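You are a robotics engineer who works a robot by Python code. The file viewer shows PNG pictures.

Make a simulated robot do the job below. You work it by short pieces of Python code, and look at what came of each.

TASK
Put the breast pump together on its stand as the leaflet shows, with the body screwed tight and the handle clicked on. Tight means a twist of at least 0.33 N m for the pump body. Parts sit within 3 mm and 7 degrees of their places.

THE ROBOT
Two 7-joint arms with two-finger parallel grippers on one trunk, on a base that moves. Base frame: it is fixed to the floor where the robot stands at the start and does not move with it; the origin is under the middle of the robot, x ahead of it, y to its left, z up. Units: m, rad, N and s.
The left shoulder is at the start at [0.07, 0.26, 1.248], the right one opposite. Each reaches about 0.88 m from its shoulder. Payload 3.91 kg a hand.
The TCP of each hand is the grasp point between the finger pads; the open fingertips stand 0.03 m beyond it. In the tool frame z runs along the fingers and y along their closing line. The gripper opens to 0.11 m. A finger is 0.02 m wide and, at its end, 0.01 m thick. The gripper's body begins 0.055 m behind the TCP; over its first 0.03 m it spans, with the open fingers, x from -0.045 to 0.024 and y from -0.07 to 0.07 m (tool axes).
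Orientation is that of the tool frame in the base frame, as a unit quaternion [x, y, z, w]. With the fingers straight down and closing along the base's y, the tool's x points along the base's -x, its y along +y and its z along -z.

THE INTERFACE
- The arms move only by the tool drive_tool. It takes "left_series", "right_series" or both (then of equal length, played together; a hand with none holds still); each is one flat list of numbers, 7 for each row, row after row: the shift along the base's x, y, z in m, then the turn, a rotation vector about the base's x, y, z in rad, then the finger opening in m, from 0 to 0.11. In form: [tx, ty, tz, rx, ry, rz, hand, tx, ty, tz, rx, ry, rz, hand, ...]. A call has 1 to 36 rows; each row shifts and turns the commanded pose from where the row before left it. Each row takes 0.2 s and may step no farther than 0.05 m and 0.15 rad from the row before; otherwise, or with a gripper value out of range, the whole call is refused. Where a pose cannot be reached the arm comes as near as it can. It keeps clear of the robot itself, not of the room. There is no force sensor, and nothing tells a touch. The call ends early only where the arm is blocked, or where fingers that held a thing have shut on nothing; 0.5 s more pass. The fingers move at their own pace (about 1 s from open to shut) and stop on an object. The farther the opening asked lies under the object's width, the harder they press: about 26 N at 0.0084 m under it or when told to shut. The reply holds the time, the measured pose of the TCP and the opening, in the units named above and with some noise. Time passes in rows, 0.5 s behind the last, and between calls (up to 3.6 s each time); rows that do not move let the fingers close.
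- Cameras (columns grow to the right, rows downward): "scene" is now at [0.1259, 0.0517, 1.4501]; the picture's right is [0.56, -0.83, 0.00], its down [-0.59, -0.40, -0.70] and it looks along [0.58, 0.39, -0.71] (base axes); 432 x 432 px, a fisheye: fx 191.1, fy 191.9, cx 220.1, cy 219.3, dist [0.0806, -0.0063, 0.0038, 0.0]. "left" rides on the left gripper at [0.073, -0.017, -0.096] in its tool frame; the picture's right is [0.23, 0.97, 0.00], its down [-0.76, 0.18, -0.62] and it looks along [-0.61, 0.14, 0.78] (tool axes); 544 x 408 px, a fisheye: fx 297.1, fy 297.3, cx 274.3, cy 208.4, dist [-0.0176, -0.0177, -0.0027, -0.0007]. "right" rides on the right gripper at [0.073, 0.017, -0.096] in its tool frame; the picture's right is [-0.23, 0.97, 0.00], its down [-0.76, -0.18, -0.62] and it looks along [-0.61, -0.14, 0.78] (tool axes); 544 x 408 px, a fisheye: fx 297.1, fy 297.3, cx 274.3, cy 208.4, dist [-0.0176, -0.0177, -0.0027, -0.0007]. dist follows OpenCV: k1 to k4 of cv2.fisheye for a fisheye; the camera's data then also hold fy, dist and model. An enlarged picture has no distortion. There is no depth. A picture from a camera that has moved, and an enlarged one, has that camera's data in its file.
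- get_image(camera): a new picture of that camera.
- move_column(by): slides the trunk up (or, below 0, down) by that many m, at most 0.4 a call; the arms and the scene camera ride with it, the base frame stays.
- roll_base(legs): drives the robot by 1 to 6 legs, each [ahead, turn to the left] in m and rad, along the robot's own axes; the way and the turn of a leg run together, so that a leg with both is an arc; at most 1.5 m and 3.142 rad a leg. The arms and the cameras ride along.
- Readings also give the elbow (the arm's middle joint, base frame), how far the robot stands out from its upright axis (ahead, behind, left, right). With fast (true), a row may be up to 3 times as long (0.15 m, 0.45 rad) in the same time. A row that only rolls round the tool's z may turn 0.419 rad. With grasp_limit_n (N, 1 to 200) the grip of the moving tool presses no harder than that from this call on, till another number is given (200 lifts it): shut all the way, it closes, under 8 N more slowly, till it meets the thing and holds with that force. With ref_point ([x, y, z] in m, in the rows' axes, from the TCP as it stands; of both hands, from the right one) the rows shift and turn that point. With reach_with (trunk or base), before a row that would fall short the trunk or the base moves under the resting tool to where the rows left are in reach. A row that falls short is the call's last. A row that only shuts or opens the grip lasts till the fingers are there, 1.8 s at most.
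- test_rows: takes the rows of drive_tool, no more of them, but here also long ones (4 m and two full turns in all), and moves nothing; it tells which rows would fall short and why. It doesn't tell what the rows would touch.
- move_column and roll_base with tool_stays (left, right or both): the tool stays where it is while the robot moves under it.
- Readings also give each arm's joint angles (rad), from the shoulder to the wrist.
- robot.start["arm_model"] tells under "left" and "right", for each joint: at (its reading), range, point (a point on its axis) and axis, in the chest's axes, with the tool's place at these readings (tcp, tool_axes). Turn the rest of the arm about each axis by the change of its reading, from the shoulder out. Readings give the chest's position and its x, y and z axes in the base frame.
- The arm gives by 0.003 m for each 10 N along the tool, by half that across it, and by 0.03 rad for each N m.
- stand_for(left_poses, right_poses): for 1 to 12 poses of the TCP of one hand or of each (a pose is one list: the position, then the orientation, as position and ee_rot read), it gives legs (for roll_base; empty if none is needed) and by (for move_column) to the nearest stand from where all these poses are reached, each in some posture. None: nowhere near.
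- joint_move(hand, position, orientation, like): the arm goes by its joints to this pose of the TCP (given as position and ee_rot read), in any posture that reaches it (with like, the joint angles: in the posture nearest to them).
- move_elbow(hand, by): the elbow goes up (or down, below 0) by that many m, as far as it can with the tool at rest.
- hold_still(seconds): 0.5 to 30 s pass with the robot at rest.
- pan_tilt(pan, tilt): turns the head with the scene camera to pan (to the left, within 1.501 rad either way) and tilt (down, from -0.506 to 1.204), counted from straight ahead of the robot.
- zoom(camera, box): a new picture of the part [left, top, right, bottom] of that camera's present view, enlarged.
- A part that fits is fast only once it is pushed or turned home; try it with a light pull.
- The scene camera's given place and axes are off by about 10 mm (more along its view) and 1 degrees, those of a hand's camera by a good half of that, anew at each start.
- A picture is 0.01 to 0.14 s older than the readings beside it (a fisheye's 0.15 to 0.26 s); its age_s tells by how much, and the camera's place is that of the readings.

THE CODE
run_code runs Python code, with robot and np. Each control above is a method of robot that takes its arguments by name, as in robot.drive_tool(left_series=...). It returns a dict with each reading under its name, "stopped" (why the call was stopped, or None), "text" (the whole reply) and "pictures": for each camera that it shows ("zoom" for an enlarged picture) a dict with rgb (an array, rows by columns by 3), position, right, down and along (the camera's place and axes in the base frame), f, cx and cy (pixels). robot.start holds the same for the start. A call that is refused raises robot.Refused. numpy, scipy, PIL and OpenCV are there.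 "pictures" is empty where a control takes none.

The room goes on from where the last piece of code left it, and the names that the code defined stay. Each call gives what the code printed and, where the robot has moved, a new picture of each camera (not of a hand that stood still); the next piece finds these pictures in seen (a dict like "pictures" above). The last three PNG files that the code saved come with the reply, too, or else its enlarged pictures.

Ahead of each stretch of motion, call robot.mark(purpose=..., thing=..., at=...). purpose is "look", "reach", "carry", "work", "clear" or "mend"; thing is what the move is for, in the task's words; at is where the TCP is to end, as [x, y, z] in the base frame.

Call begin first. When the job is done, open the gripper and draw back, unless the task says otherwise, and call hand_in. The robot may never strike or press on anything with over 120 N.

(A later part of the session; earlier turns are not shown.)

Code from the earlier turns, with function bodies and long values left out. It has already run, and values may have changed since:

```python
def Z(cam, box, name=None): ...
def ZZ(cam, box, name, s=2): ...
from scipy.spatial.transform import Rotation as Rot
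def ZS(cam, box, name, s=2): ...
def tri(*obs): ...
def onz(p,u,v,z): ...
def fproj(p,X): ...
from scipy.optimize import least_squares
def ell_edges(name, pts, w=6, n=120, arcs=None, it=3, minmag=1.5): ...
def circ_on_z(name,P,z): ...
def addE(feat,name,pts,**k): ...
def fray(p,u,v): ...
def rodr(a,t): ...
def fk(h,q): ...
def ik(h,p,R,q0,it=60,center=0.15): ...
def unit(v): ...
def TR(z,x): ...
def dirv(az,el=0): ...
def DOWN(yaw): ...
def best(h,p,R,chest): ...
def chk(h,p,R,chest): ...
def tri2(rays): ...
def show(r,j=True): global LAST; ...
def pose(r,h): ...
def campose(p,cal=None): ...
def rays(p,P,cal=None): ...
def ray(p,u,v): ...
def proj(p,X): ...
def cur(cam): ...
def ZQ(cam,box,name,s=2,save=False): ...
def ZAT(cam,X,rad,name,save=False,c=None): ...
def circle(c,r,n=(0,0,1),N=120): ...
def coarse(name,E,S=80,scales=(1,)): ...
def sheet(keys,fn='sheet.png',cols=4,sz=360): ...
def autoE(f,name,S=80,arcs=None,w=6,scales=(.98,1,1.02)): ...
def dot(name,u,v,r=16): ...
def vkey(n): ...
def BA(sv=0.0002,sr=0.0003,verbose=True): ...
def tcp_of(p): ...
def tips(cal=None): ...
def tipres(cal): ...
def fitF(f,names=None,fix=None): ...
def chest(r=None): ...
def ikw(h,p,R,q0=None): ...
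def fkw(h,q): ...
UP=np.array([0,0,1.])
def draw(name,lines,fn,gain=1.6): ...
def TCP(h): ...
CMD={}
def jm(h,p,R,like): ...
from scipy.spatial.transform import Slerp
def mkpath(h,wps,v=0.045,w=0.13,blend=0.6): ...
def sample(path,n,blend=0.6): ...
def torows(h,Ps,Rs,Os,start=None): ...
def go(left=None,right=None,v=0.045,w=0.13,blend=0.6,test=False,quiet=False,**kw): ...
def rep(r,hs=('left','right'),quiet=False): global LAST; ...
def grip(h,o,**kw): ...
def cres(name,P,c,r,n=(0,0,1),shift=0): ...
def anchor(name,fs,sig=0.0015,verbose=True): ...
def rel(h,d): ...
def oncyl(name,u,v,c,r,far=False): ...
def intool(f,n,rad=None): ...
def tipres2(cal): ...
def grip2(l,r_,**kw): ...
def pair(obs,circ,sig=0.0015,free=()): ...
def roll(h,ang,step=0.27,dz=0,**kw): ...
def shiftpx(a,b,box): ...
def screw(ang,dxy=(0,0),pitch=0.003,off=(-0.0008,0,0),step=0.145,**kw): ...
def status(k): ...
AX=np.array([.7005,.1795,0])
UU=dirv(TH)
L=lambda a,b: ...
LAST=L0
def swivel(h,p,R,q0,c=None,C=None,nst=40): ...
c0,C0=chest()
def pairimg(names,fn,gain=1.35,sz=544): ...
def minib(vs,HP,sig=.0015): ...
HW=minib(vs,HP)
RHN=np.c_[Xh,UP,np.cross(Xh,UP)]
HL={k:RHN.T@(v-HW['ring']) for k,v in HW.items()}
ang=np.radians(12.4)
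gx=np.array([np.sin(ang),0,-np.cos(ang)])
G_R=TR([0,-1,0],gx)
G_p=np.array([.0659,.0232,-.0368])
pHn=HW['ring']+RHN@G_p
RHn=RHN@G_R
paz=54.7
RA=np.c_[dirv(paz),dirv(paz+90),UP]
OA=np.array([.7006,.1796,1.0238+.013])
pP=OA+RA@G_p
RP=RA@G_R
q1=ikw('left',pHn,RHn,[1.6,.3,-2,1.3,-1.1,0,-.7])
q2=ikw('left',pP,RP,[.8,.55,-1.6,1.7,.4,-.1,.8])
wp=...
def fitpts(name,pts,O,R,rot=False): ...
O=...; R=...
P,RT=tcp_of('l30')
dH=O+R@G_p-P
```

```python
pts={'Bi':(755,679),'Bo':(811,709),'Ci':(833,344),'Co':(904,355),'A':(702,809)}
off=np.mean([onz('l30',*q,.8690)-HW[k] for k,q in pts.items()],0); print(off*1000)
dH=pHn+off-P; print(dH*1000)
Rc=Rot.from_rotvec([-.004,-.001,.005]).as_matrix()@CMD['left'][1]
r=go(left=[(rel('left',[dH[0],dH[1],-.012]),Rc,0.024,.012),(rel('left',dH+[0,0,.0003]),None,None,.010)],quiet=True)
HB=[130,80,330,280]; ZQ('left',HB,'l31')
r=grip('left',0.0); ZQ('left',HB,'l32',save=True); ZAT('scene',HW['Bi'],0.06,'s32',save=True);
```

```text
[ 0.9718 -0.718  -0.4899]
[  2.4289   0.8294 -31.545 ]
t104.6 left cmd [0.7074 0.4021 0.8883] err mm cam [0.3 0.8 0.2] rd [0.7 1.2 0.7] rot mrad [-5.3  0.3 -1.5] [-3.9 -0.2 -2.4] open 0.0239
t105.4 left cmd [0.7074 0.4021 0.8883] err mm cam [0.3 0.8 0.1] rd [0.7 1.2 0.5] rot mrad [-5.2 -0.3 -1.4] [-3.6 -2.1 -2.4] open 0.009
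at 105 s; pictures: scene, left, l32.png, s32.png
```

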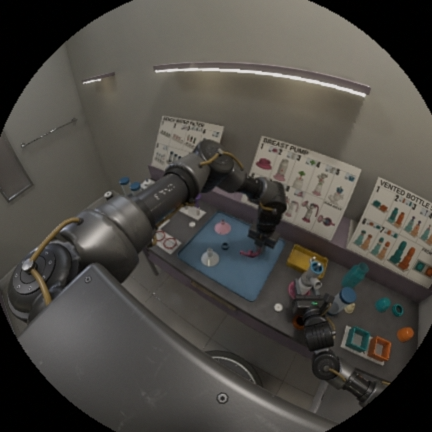

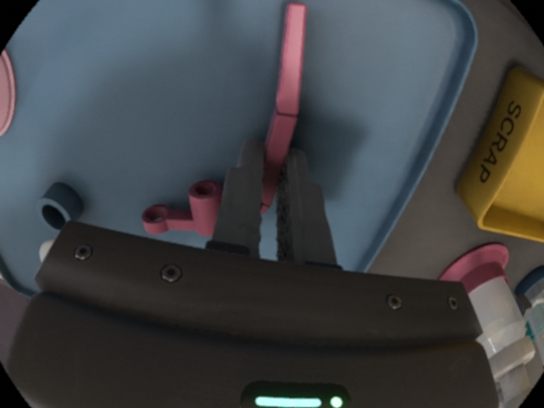

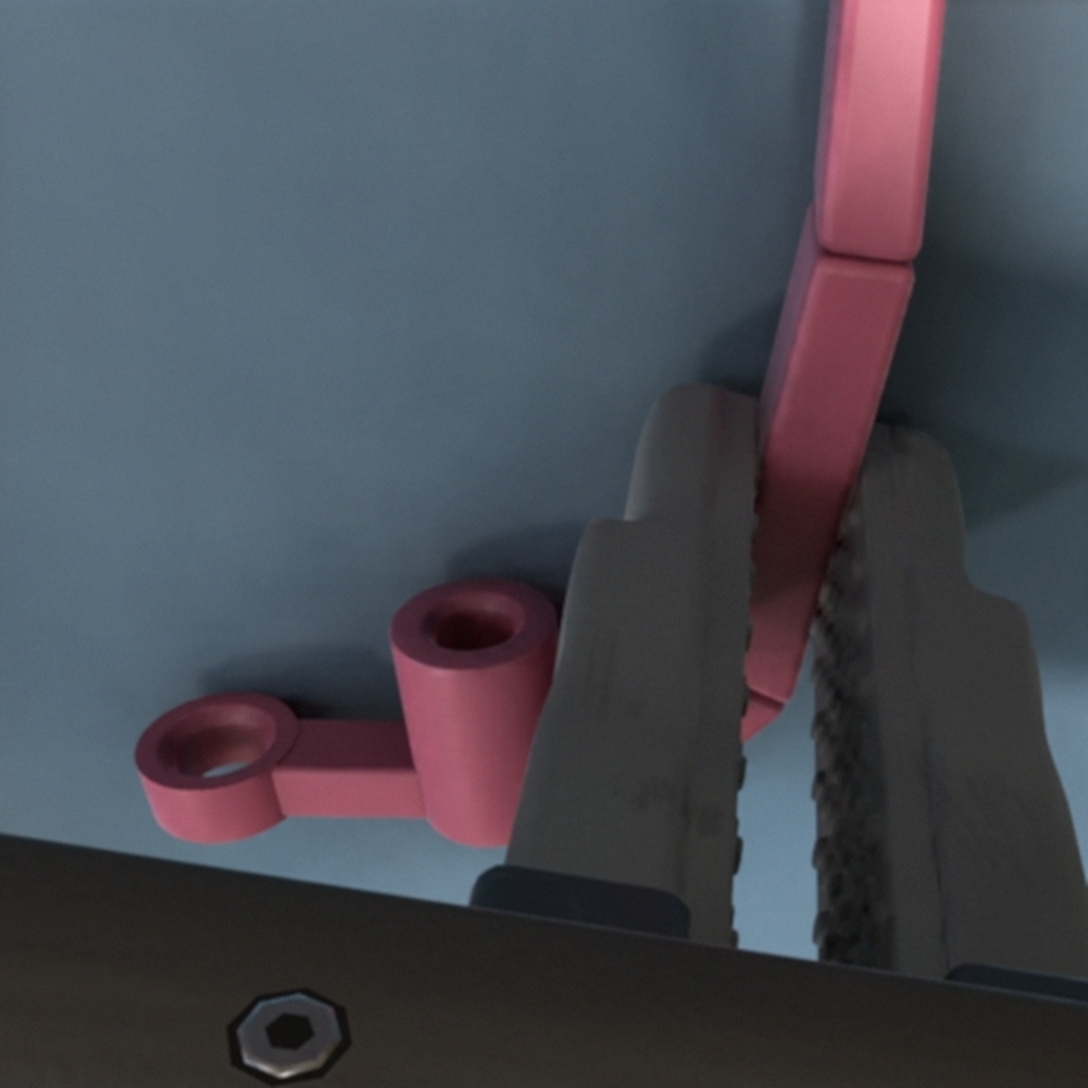

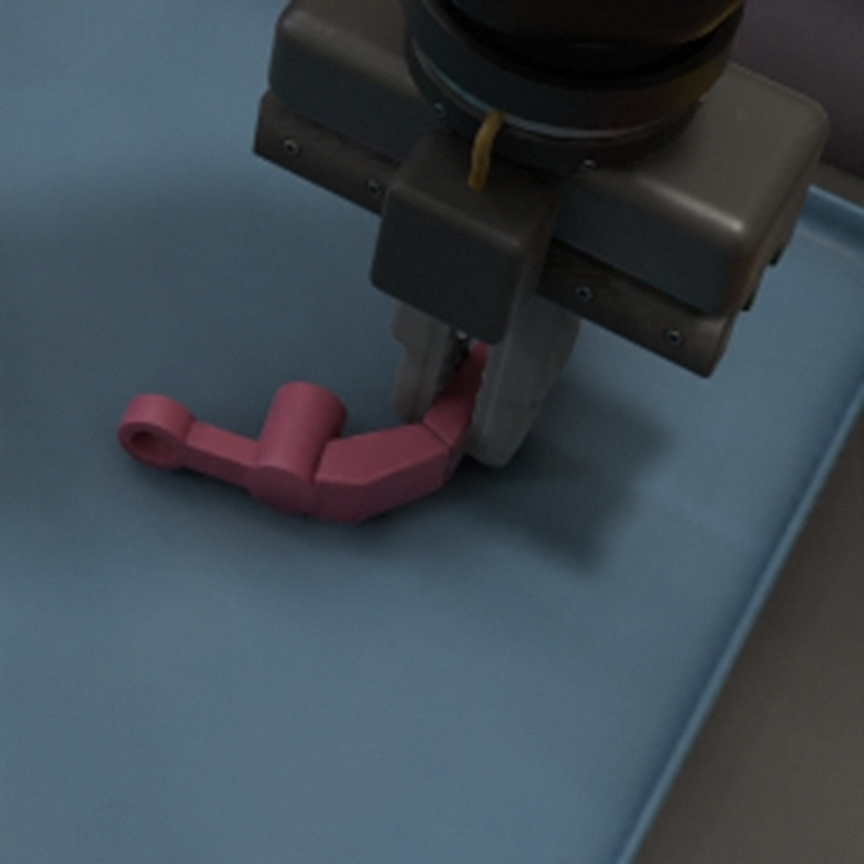

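```python
HL['sockb']=np.array([.032,0,-.025])
HW2=minib(['l32','s32'],{'Bo':[(789,702),(449,449)],'Bi':[None,None][0:0] or [(728,677),(421,424)]})
O,R=fitpts('l32',{'Bo':(789,702),'Ci':(820,250),'Co':(914,264),'ringb':(217,741),'sockb':(475,624)},HW['ring'],RHN,rot=False)
P,RT=tcp_of('l32'); print(R.T@(P-O)*1000, G_p*1000, Rot.from_matrix(R@G_R@RT.T).as_rotvec())
for k,q,z in (('ringb',(217,741),.8613),('sockb',(475,624),.8613),('Bo',(789,702),.8695),('Co',(914,264),.8695)): print(k,(RT.T@(onz('l32',*q,z)-P)*1000).round(1))
a=onz('l32',217,741,.8613);b=onz('l32',475,624,.8613); print(np.linalg.norm(a-b), np.degrees(np.arctan2(*(RT.T@(b-a))[[0,1]])))
draw('s32',[[P+RT@[x,y,.03] for x,y in ((-.01,.0045),(.01,.0045),(.01,.0145),(-.01,.0145))],HW['Bo'],HW['ring']],'a.png')
pPh=pP+[0,0,.030]-0.003*RP[:,2]
sl=Slerp([0,1],Rot.from_matrix(np.array([CMD['left'][1],RP]))); SL=lambda s:sl(s).as_matrix()
wp=[(rel('left',[0,0,.05]),None,None,.03),([.695,.385,1.02],SL(.25),None),([.70,.32,1.055],SL(.75),None),(pPh+[0,0.012,.018],RP,None),(pPh,None,None,.012)]
S=sample(mkpath('left',wp),24); q=np.array(LAST['left_joint angles'])
for p_,R_ in list(zip(S[0],S[1])):
    q,e,m=ik('left',C0.T@(p_-c0),C0.T@R_,q,it=10,center=0)
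    print(p_.round(3),'cam',(p_+R_@[.10,-.017,-.105]).round(3),'u %.2f'%((p_+R_@[.10,-.017,-.105])@UU),'ring',(p_-R_@G_R.T@G_p).round(3),q.round(2),fkw('left',q)[2][3].round(2))
go(left=wp,test=True)
```

```text
rms 0.16371978681642732 [[0.1, 0.9, 0.6], [-0.1, -0.9, -0.6]]
rms 0.10389754087437995 [-0.5  0.4  0.8  0.   0.5  1.5]
[ 66.3592  26.2508 -40.1394] [ 65.9  23.2 -36.8] [ 0.0092  0.0018 -0.0021]
ringb [-46.4 -58.7  26.6]
sockb [-22.5 -30.4  26.8]
Bo [-19.2   4.7  18.9]
Co [30.6  4.4 18.9]
0.03697843844086079 40.19107426473132
[0.707 0.402 0.9  ] cam [0.798 0.448 1.005] u 0.90 ring [0.643 0.442 0.876] [ 1.55  0.18 -2.2   1.22 -0.96  0.18 -0.49] [0.52 0.49 1.29]
[0.707 0.402 0.924] cam [0.798 0.449 1.028] u 0.90 ring [0.643 0.441 0.9  ] [ 1.59  0.2  -2.18  1.27 -0.99  0.19 -0.46] [0.52 0.5  1.31]
[0.706 0.4   0.946] cam [0.794 0.456 1.048] u 0.90 ring [0.64  0.435 0.921] [ 1.62  0.24 -2.14  1.32 -1.    0.23 -0.43] [0.52 0.51 1.32]
[0.703 0.397 0.965] cam [0.788 0.468 1.06 ] u 0.89 ring [0.635 0.424 0.937] [ 1.63  0.3  -2.08  1.35 -0.99  0.27 -0.37] [0.51 0.53 1.33]
[0.701 0.393 0.982] cam [0.779 0.479 1.07 ] u 0.89 ring [0.63  0.412 0.952] [ 1.64  0.36 -2.02  1.39 -0.98  0.31 -0.31] [0.49 0.55 1.33]
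[0.698 0.389 0.999] cam [0.77  0.49  1.078] u 0.88 ring [0.626 0.4   0.968] [ 1.63  0.42 -1.96  1.43 -0.96  0.34 -0.24] [0.48 0.57 1.33]
[0.696 0.385 1.014] cam [0.759 0.498 1.082] u 0.88 ring [0.623 0.387 0.983] [ 1.62  0.48 -1.9   1.46 -0.94  0.37 -0.16] [0.47 0.58 1.33]
[0.696 0.379 1.023] cam [0.749 0.503 1.079] u 0.87 ring [0.623 0.372 0.992] [ 1.59  0.53 -1.85  1.49 -0.9   0.39 -0.09] [0.45 0.6  1.32]
[0.696 0.373 1.027] cam [0.74  0.505 1.071] u 0.86 ring [0.624 0.357 0.998] [ 1.55  0.58 -1.79  1.51 -0.85  0.39 -0.01] [0.44 0.61 1.3 ]
[0.696 0.366 1.03 ] cam [0.73  0.505 1.061] u 0.85 ring [0.626 0.342 1.004] [ 1.5   0.62 -1.74  1.54 -0.79  0.39  0.06] [0.43 0.62 1.29]
[0.697 0.359 1.034] cam [0.719 0.502 1.051] u 0.84 ring [0.629 0.327 1.011] [ 1.44  0.66 -1.68  1.57 -0.73  0.37  0.14] [0.42 0.63 1.27]
[0.698 0.352 1.038] cam [0.708 0.498 1.041] u 0.83 ring [0.632 0.312 1.018] [ 1.38  0.69 -1.62  1.61 -0.66  0.35  0.22] [0.4  0.63 1.26]
[0.698 0.345 1.041] cam [0.696 0.491 1.031] u 0.82 ring [0.636 0.299 1.026] [ 1.31  0.72 -1.57  1.65 -0.58  0.33  0.3 ] [0.39 0.64 1.24]
[0.699 0.338 1.045] cam [0.685 0.482 1.021] u 0.80 ring [0.64  0.286 1.035] [ 1.25  0.74 -1.52  1.68 -0.5   0.29  0.37] [0.38 0.64 1.22]
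[0.699 0.331 1.049] cam [0.674 0.47  1.011] u 0.79 ring [0.645 0.274 1.044] [ 1.18  0.76 -1.48  1.72 -0.42  0.25  0.44] [0.37 0.64 1.21]
[0.7   0.324 1.052] cam [0.664 0.456 1.002] u 0.77 ring [0.651 0.262 1.054] [ 1.11  0.77 -1.44  1.76 -0.33  0.2   0.5 ] [0.36 0.64 1.19]
[0.702 0.315 1.054] cam [0.655 0.438 0.991] u 0.76 ring [0.658 0.25  1.062] [ 1.03  0.76 -1.4   1.79 -0.24  0.14  0.56] [0.35 0.64 1.17]
[0.705 0.303 1.053] cam [0.648 0.416 0.979] u 0.75 ring [0.667 0.235 1.067] [ 0.96  0.74 -1.37  1.81 -0.14  0.07  0.59] [0.34 0.63 1.15]
[0.709 0.29  1.052] cam [0.643 0.391 0.968] u 0.73 ring [0.676 0.222 1.072] [ 0.88  0.71 -1.35  1.83 -0.04  0.    0.61] [0.34 0.62 1.13]
[0.712 0.278 1.05 ] cam [0.639 0.364 0.958] u 0.72 ring [0.685 0.209 1.078] [ 0.81  0.67 -1.32  1.84  0.05 -0.06  0.62] [0.34 0.6  1.1 ]
[0.716 0.266 1.048] cam [0.636 0.338 0.949] u 0.71 ring [0.694 0.198 1.081] [ 0.74  0.62 -1.3   1.84  0.15 -0.11  0.62] [0.33 0.59 1.08]
[0.717 0.257 1.042] cam [0.635 0.322 0.941] u 0.70 ring [0.698 0.19  1.078] [ 0.7   0.58 -1.3   1.82  0.2  -0.13  0.6 ] [0.33 0.57 1.07]
[0.717 0.251 1.034] cam [0.634 0.316 0.932] u 0.70 ring [0.698 0.184 1.071] [ 0.69  0.56 -1.3   1.81  0.21 -0.12  0.59] [0.33 0.57 1.06]
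[0.717 0.249 1.03 ] cam [0.634 0.313 0.929] u 0.70 ring [0.698 0.181 1.067] [ 0.68  0.56 -1.3   1.8   0.22 -0.12  0.58] [0.33 0.57 1.06]
24 rows: every row is in reach
at 105 s; pictures: scene, a.png
```

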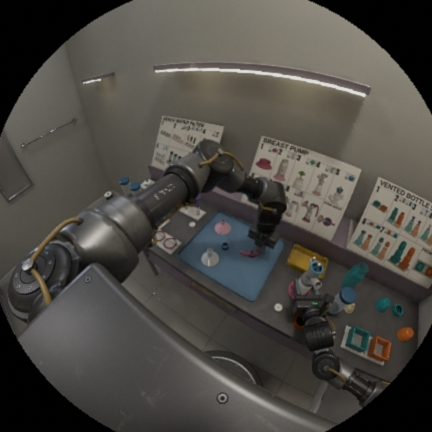

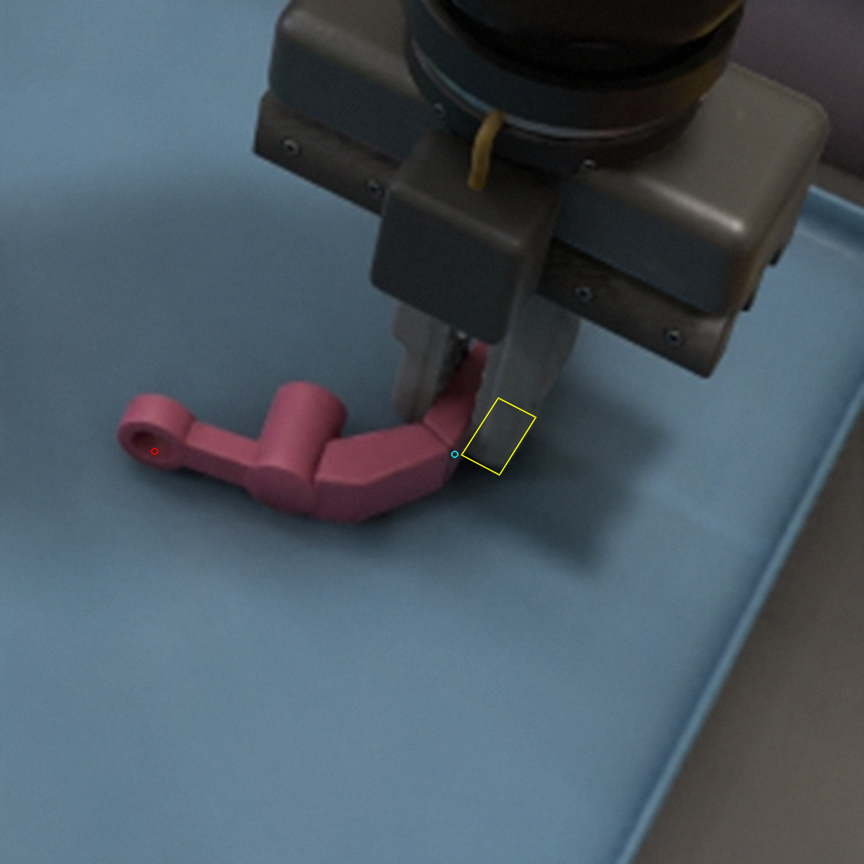

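```python
G_p=np.array([.066,.026,-.040]); pP=OA+RA@G_p; pPh=pP+[0,0,.029]
wp=[(rel('left',[0,0,.05]),None,None,.03),([.695,.385,1.02],SL(.25),None),([.70,.32,1.055],SL(.75),None),(pPh+[0,0.012,.018],RP,None),(pPh,None,None,.010)]
robot.mark(purpose='carry',thing='handle',at=pP.tolist())
r=go(left=wp)
HB2=[120,120,260,260]; SB2=[303,246,339,282]
ZQ('left',HB2,'l33',save=True); ZQ('scene',SB2,'s33',save=True);
```

```text
t110.6 left cmd [0.7175 0.2485 1.0258] err mm cam [-0.4 -0.6 -1.6] rd [ 1.1 -1.8 -1.8] rot mrad [ 4.3 -0.5 -1.6] [ 5.4  0.6 -3.6] open 0.009
     q [0.675, 0.55, -1.3, 1.785, 0.211, -0.106, 0.572] elb [0.333, 0.5625, 1.0567] chest z 1.3176
at 111 s; pictures: scene, left, l33.png, s33.png
```

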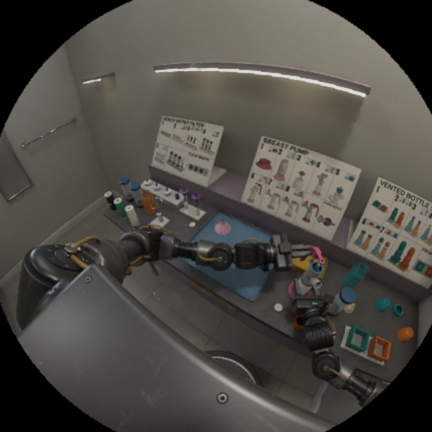

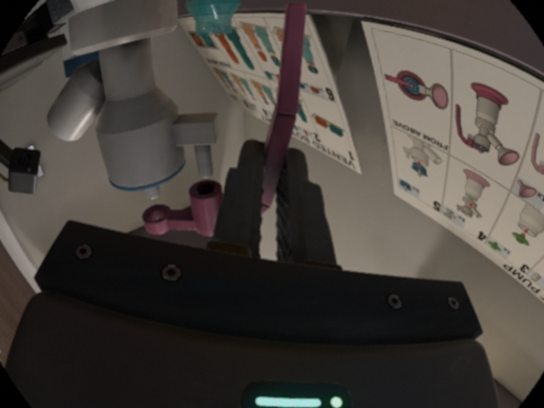

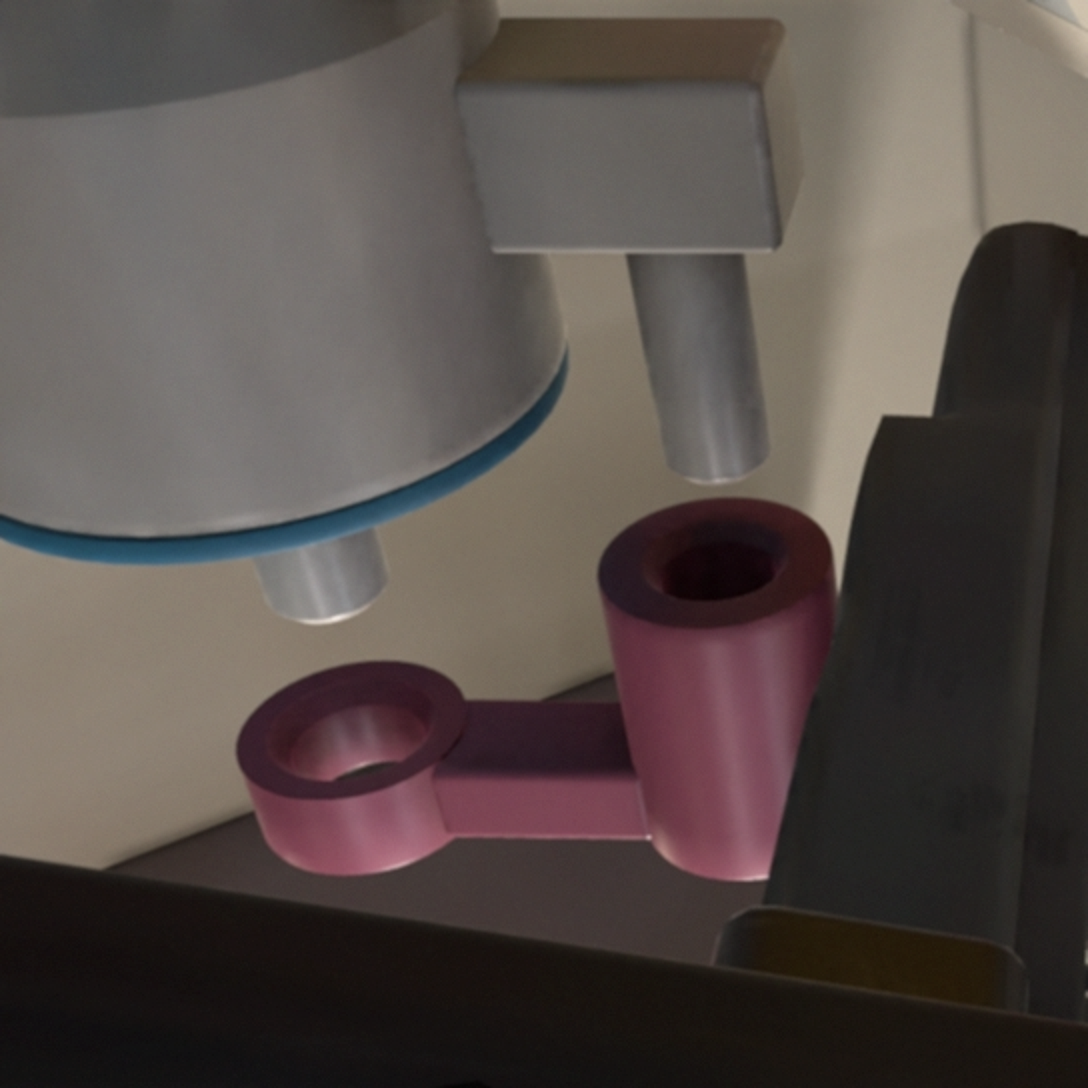

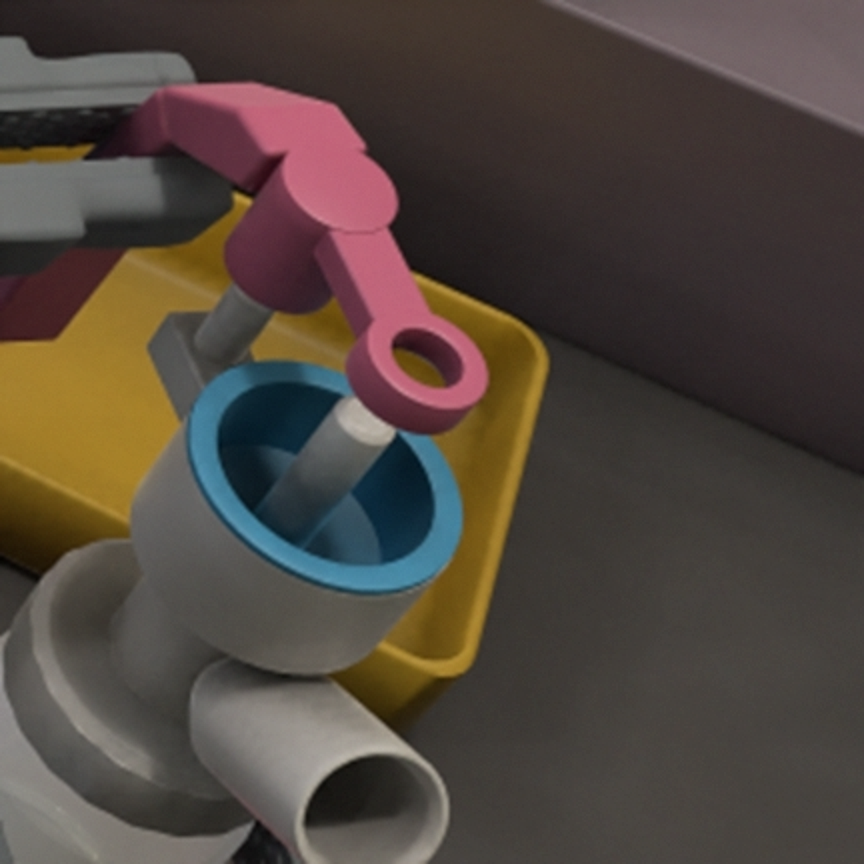

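```python
obs={('rb','l33'):[(237,748),(290,682),(380,660),(450,682),(468,715),(430,770),(330,798),(260,782)],
('rt','l33'):[(265,845),(300,868),(345,876),(410,865),(445,842)],
('sb','l33'):[(598,575),(640,520),(730,498),(810,518),(833,560),(790,610),(700,627),(620,607)],
('st','l33'):[(655,845),(690,873),(740,883),(772,879)],
('pin','l33'):[(665,462),(690,479),(720,482),(755,468),(770,445)],
('stem','l33'):[(268,600),(290,618),(320,621),(365,608),(388,575)],
('d','l33'):[(0,540),(80,561),(150,565),(260,555),(380,525),(480,476),(550,412),(569,370)],
('rt','s33'):[(366,345),(385,316),(420,312),(470,338),(489,380),(470,408),(440,410),(385,385)],
('st','s33'):[(283,172),(300,148),(335,143),(380,165),(398,205),(380,230),(345,232),(300,208)],
('sb','s33'):[(225,255),(240,290),(290,313),(325,302)],
('rb','s33'):[(346,372),(365,410),(420,434),(455,423)],
('d','s33'):[(189,430),(215,378),(275,361),(345,373),(430,440),(462,515),(440,570),(370,592),(290,570),(215,500)],
('stem','s33'):[(335,412),(350,398),(395,432),(378,447),(345,435)],
('d','s30'):[(290,362),(315,308),(375,289),(450,305),(530,365),(565,445),(540,502),(475,521),(390,498),(315,428)],
('stem','s30'):[(436,342),(455,323),(485,333),(498,358),(480,376),(447,364)],
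('pin','s30'):[(333,213),(350,199),(375,206),(385,228),(368,244),(342,233)]}
z0=np.array([.7006,.1796,1.0238]); e=dirv(paz)*.032
C=pair(obs,{'rb':[z0+[0,0,.034],.0082],'rt':[z0+[0,0,.042],.0082],'sb':[z0+e+[0,0,.017],.008],'st':[z0+e+[0,0,.042],.008],'pin':[z0+e+[0,0,.006],.0036],'stem':[z0+[0,0,.018],.0045],'d':[z0+[0,0,.002],.0213]},free=('rb','rt','sb','st','pin','stem'))
for k in ('rb','rt','sb','st','pin','stem'): print(k,(RA.T@(C[k]-C['d'])*1000).round(2))
```

```text
{'rb': array([0.6993, 0.1797, 1.0559]), 'rt': array([0.6991, 0.1792, 1.0642]), 'sb': array([0.7178, 0.2057, 1.0391]), 'st': array([0.7178, 0.2053, 1.0648]), 'pin': array([0.719 , 0.2062, 1.0296]), 'stem': array([0.7002, 0.1807, 1.0419]), 'd': array([0.7001, 0.1806, 1.0251])} radii [0.0089 0.0091 0.0087 0.0089 0.0043 0.0047] rms 0.17 shifts {'l33': array([ 0.3, -0.5,  1.6]), 's30': array([ 0.6,  0.2, -2.3]), 's33': array([-1.1,  0.3,  0.2])}
rb [-1.18  0.17 30.83]
rt [-1.66 -0.02 39.14]
sb [30.73  0.08 14.02]
st [30.37 -0.23 39.75]
pin [31.78 -0.65  4.5 ]
stem [ 0.17 -0.02 16.77]
at 111 s; pictures: none, as the robot has not moved
```

```python
Rc=Rot.from_rotvec(RA@[0,.012,-.008]).as_matrix(); piv=CMD['left'][0]+RA@(np.array([.032,0,-.025])-G_p)
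p_=piv+Rc@(CMD['left'][0]-piv)+RA@[.0011,-.0006,0]
r=go(left=[(p_+[0,0,-.005],Rc@CMD['left'][1],None,.004),(p_+[0,0,-.019],None,None,.004)])
ZQ('left',HB2,'l34',save=True); ZQ('scene',SB2,'s34',save=True); print(shiftpx('l33','l34',[230,650,700,890]))
```

```text
t112.4 left cmd [0.7189 0.2489 1.0064] err mm cam [ 0.7  0.7 -1.5] rd [-0.4 -0.5 -0.7] rot mrad [ 6.9 -2.   6.3] [ 9.3 -1.6  5.8] open 0.009
     q [0.653, 0.536, -1.302, 1.731, 0.222, -0.058, 0.567] elb [0.3317, 0.5567, 1.0535] chest z 1.3176
(array([1, 0]), 0.5)
at 112 s; pictures: scene, left, l34.png, s34.png
```

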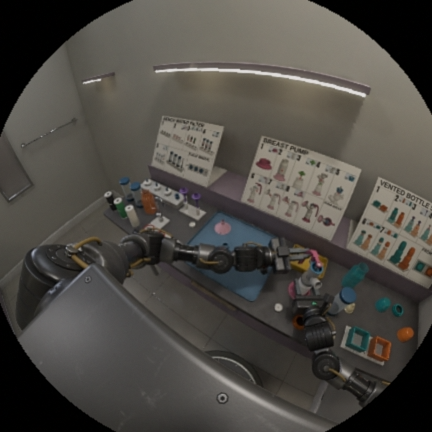

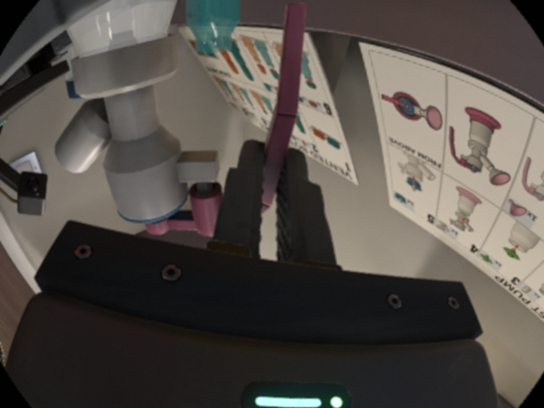

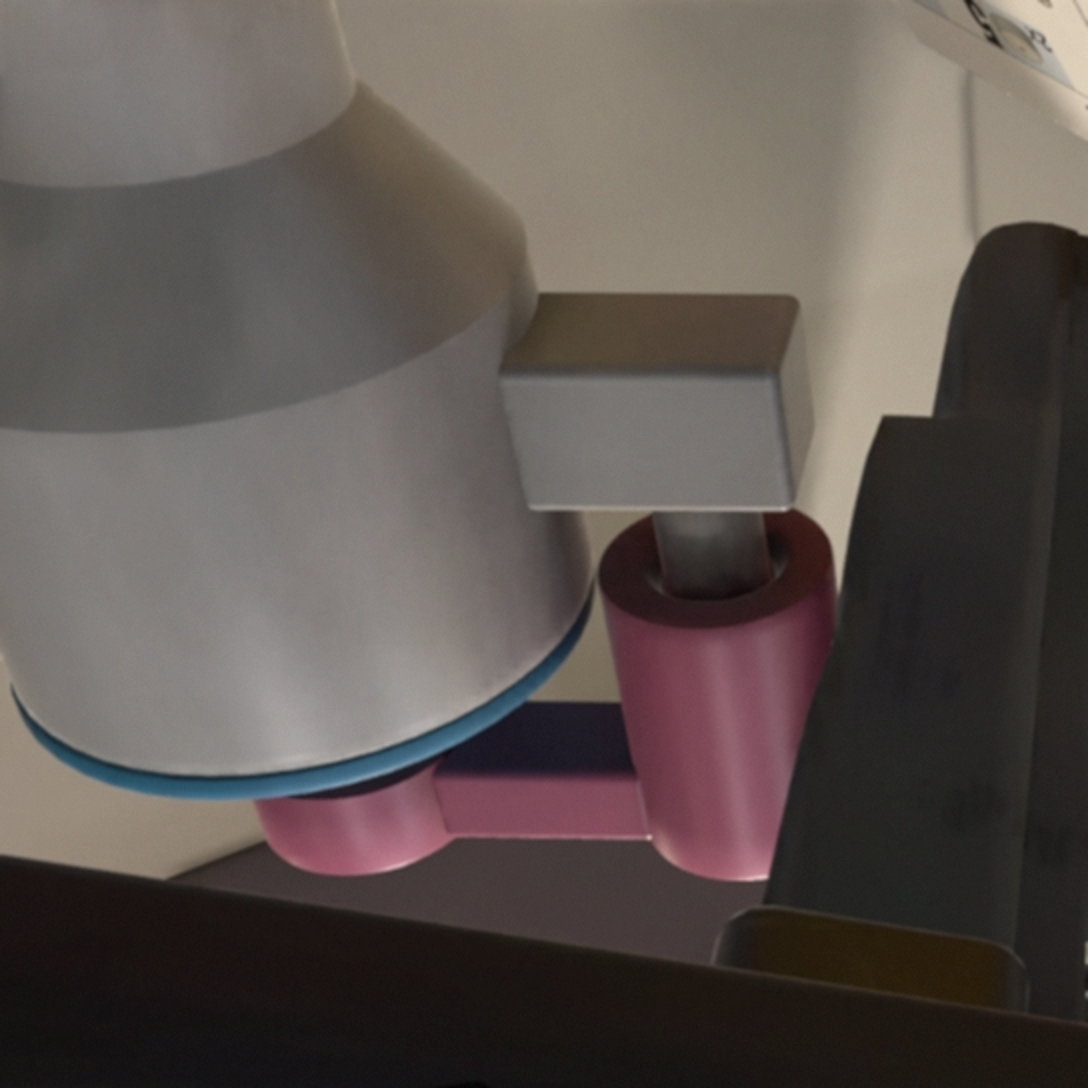

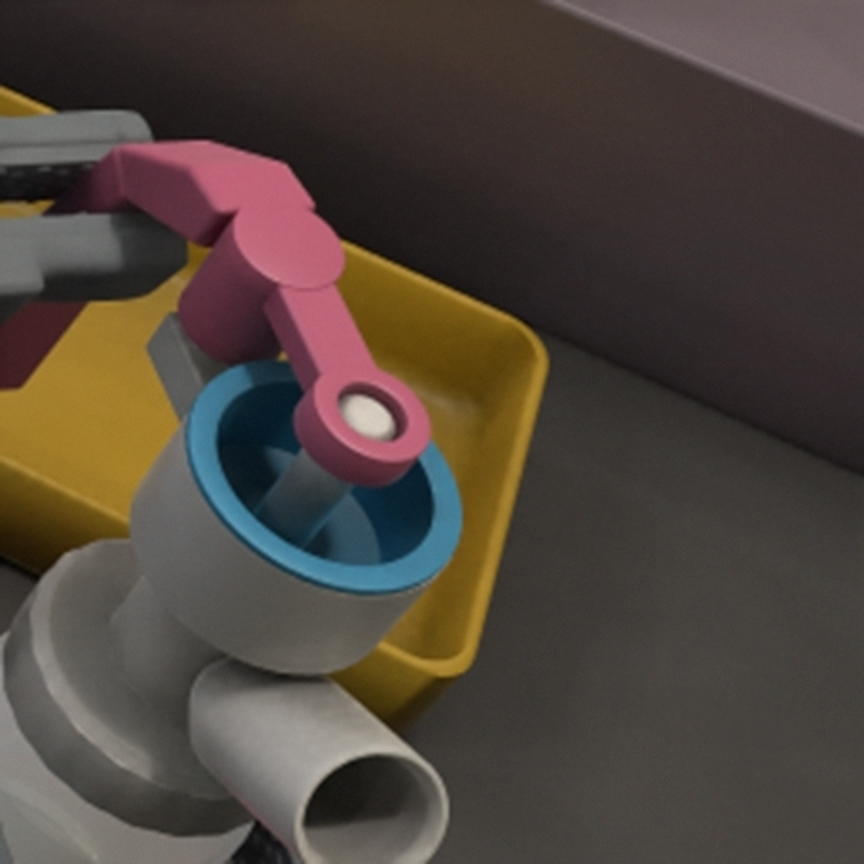

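```python
robot.mark(purpose='work',thing='handle',at=rel('left',[0,0,-.008]).tolist())
r=go(left=[(rel('left',[0,0,-.011]),None,None,.003)]); rep(r,['right'],True)
ZQ('left',HB2,'l35',save=True); ZQ('scene',SB2,'s35',save=True); print(shiftpx('l34','l35',[620,700,760,890]),shiftpx('l34','l35',[520,280,830,400]))
```

```text
t113.8 left cmd [0.7189 0.2489 0.9954] err mm cam [0.6 0.6 2.2] rd [-0.3  0.6  1.3] rot mrad [-1.9 -0.6 -0.7] [-2.3 -1.4 -3.5] open 0.009
     q [0.644, 0.527, -1.302, 1.698, 0.223, -0.019, 0.569] elb [0.3315, 0.5545, 1.0492] chest z 1.3193
t113.8 right cmd [0.6926 0.1709 0.9153] err mm cam [-0.9  0.5 -1.8] rd [-1.2 -0.3 -0.6] rot mrad [-1.7 -1.7 -3.4] [-3.3 -2.9 -7.8] open 0.0501
(array([2, 1]), 0.98) (array([13, 90]), 0.88)
at 114 s; pictures: scene, left, l35.png, s35.png
```

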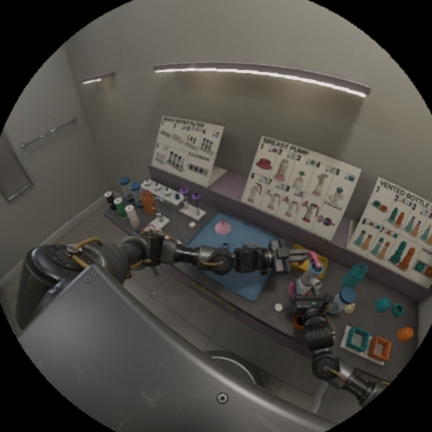

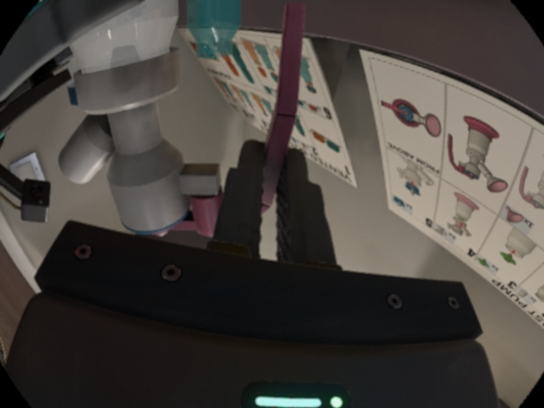

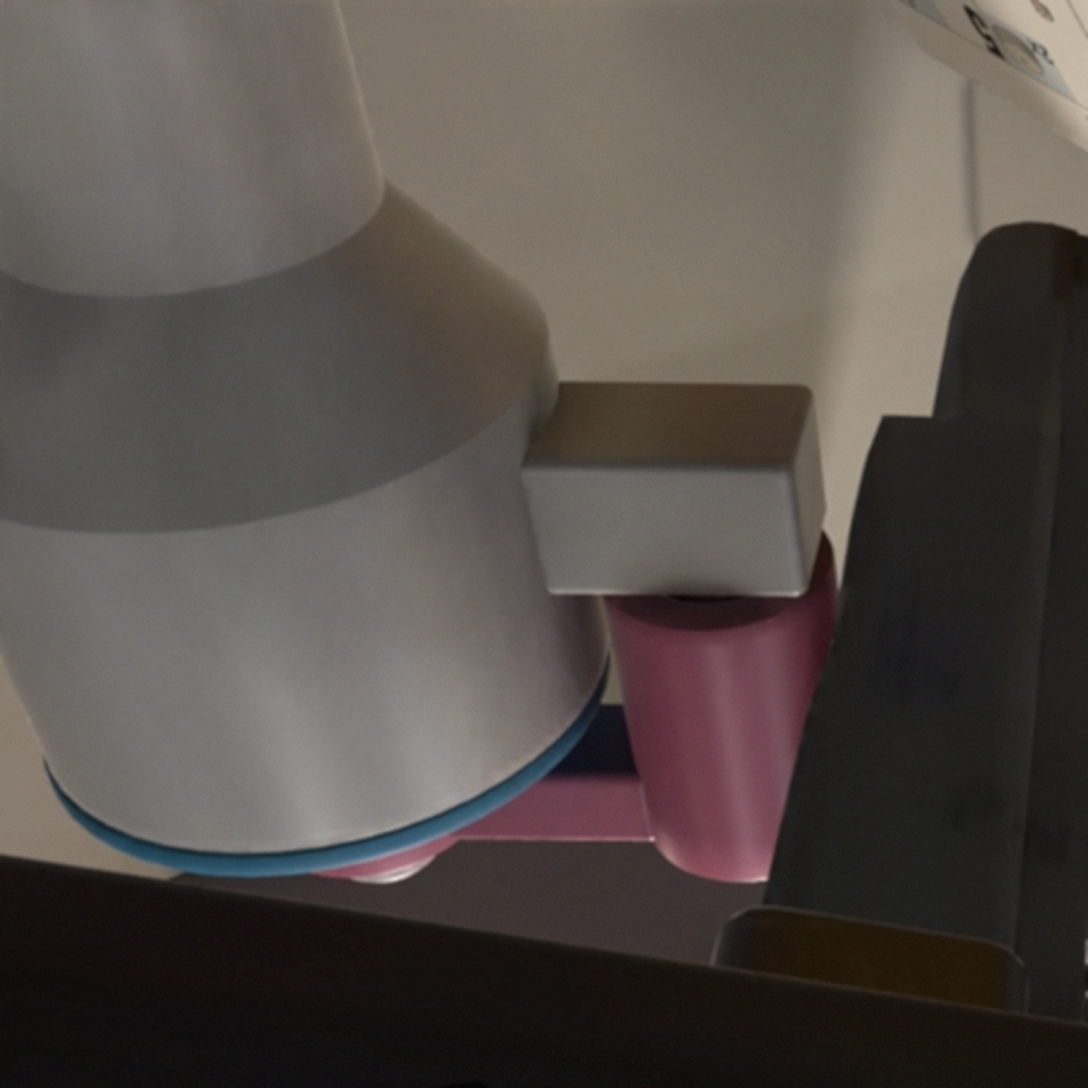

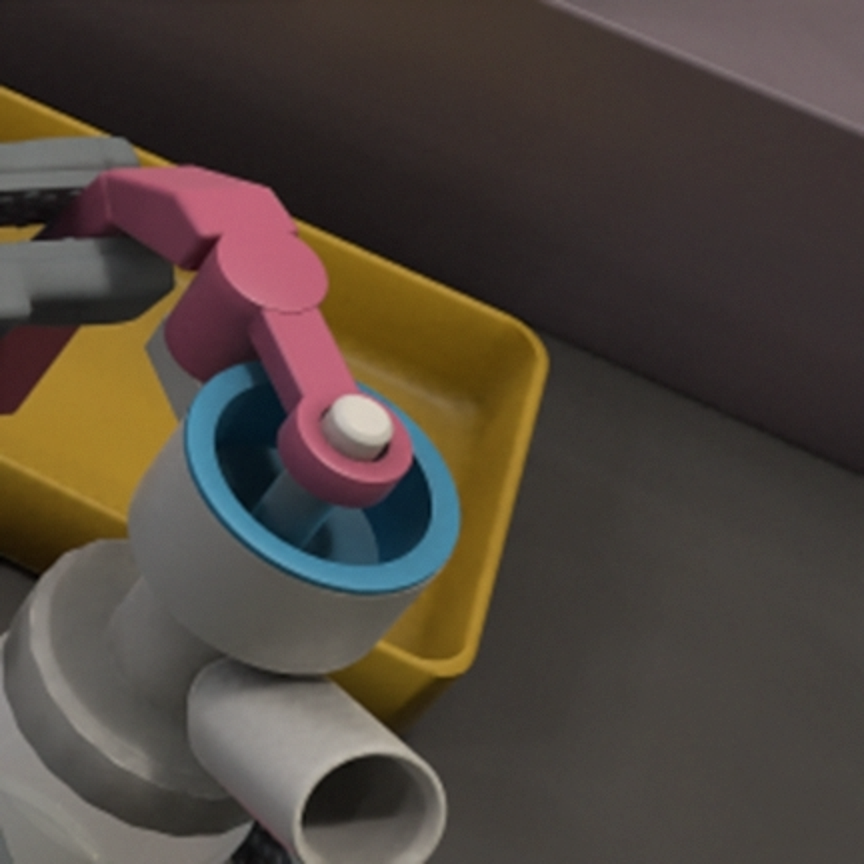

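```python
r=go(left=[(rel('left',[0,0,-.004]),None,None,.002)],blend=.3); rep(r,['right'],True)
ZQ('left',HB2,'l36',save=True); ZQ('scene',SB2,'s36',save=True); print(shiftpx('l34','l36',[620,700,760,890]),shiftpx('l34','l36',[520,280,830,400]))
```

```text
t114.5 left cmd [0.7189 0.2489 0.9914] err mm cam [-0.5 -0.1  5.2] rd [-0.5  0.6  5. ] rot mrad [-3.2 -4.7 -2.8] [-5.1 -5.1 -2.2] open 0.009
     q [0.641, 0.525, -1.302, 1.695, 0.227, -0.014, 0.567] elb [0.329, 0.5537, 1.0508] chest z 1.3193
t114.5 right cmd [0.6926 0.1709 0.9153] err mm cam [-1.   0.4 -1.8] rd [-1.3 -0.4 -0.7] rot mrad [-3.5 -3.1 -3.2] [-5.  -4.9 -4.2] open 0.0501
(array([4, 1]), 0.97) (array([15, 96]), 0.87)
at 115 s; pictures: scene, l36.png, s36.png
```

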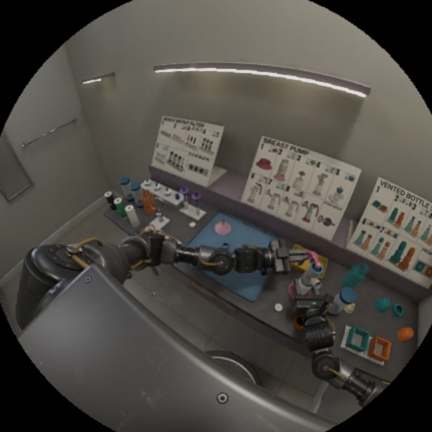

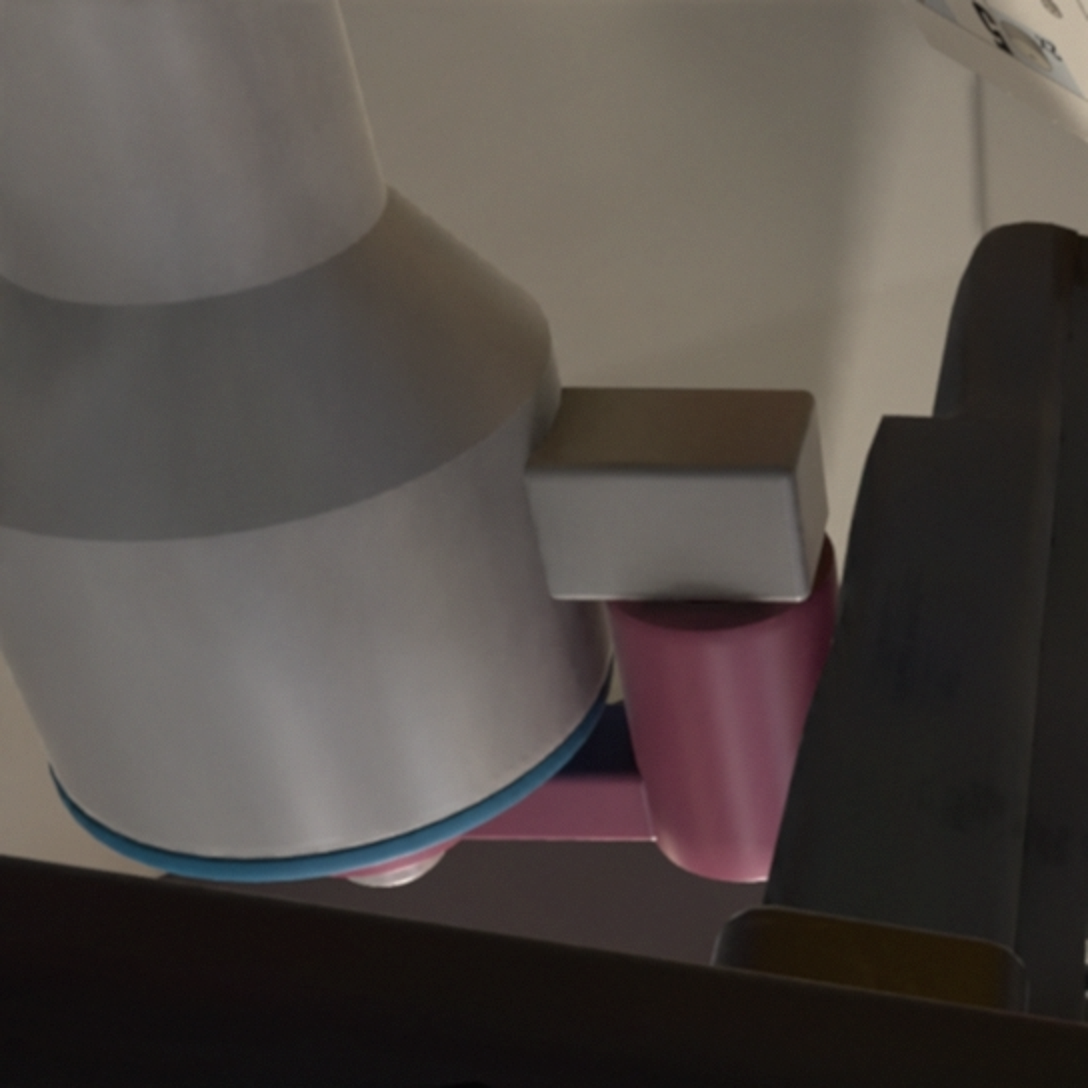

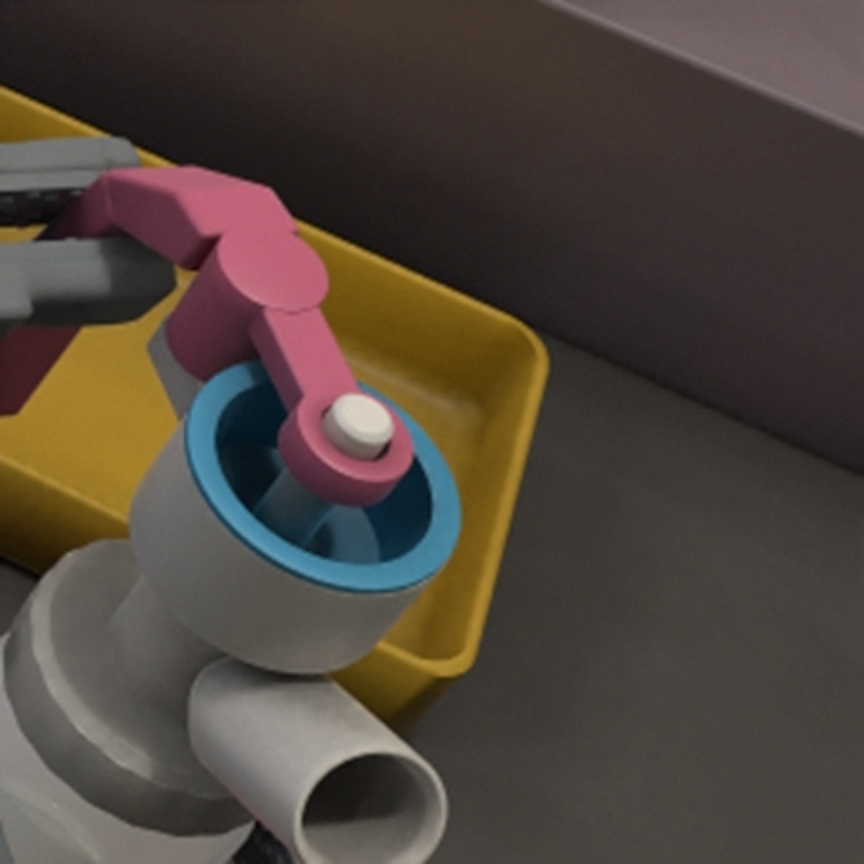

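```python
def hs(n):
    ZQ('left',HB2,'l'+n); ZQ('scene',SB2,'s'+n); ZQ('left',[185,175,225,215],'z'+n); print(n,shiftpx('l34','l'+n,[620,700,760,890]),shiftpx('l34','l'+n,[520,280,830,400]))
hs('36')
r=go(left=[(rel('left',[0,0,-.0025]),None,None,.002)],blend=.3,quiet=True); hs('37')
r=go(left=[(rel('left',[0,0,.0135]),None,None,.004)],quiet=True); rep(r,['right'],True); hs('38')
pairimg(['z36','z37','z38'],'a.png',2.0)
```

```text
36 (array([4, 1]), 0.97) (array([15, 96]), 0.87)
t115.2 left cmd [0.7189 0.2489 0.9889] err mm cam [1.4 0.2 8. ] rd [1.1 0.4 7.8] rot mrad [ -9.3 -10.3  -2.4] [ -8.2 -10.2  -1.4] open 0.0091
37 (array([7, 1]), 0.96) (array([16, 98]), 0.83)
t116.5 left cmd [0.7189 0.2489 1.0024] err mm cam [-0.4  0.2 -2.4] rd [-0.6  1.5 -2.6] rot mrad [ 2.8 -4.  -3.6] [ 5.8 -4.  -3.2] open 0.009
t116.5 right cmd [0.6926 0.1709 0.9153] err mm cam [-1.5  1.1  0.1] rd [-1.1  1.   1.1] rot mrad [10.6 -6.6  1.3] [10.1 -6.   1.5] open 0.0501
38 (array([ 3, -3]), 0.97) (array([15, 94]), 0.86)
at 117 s; pictures: scene, left, a.png
```

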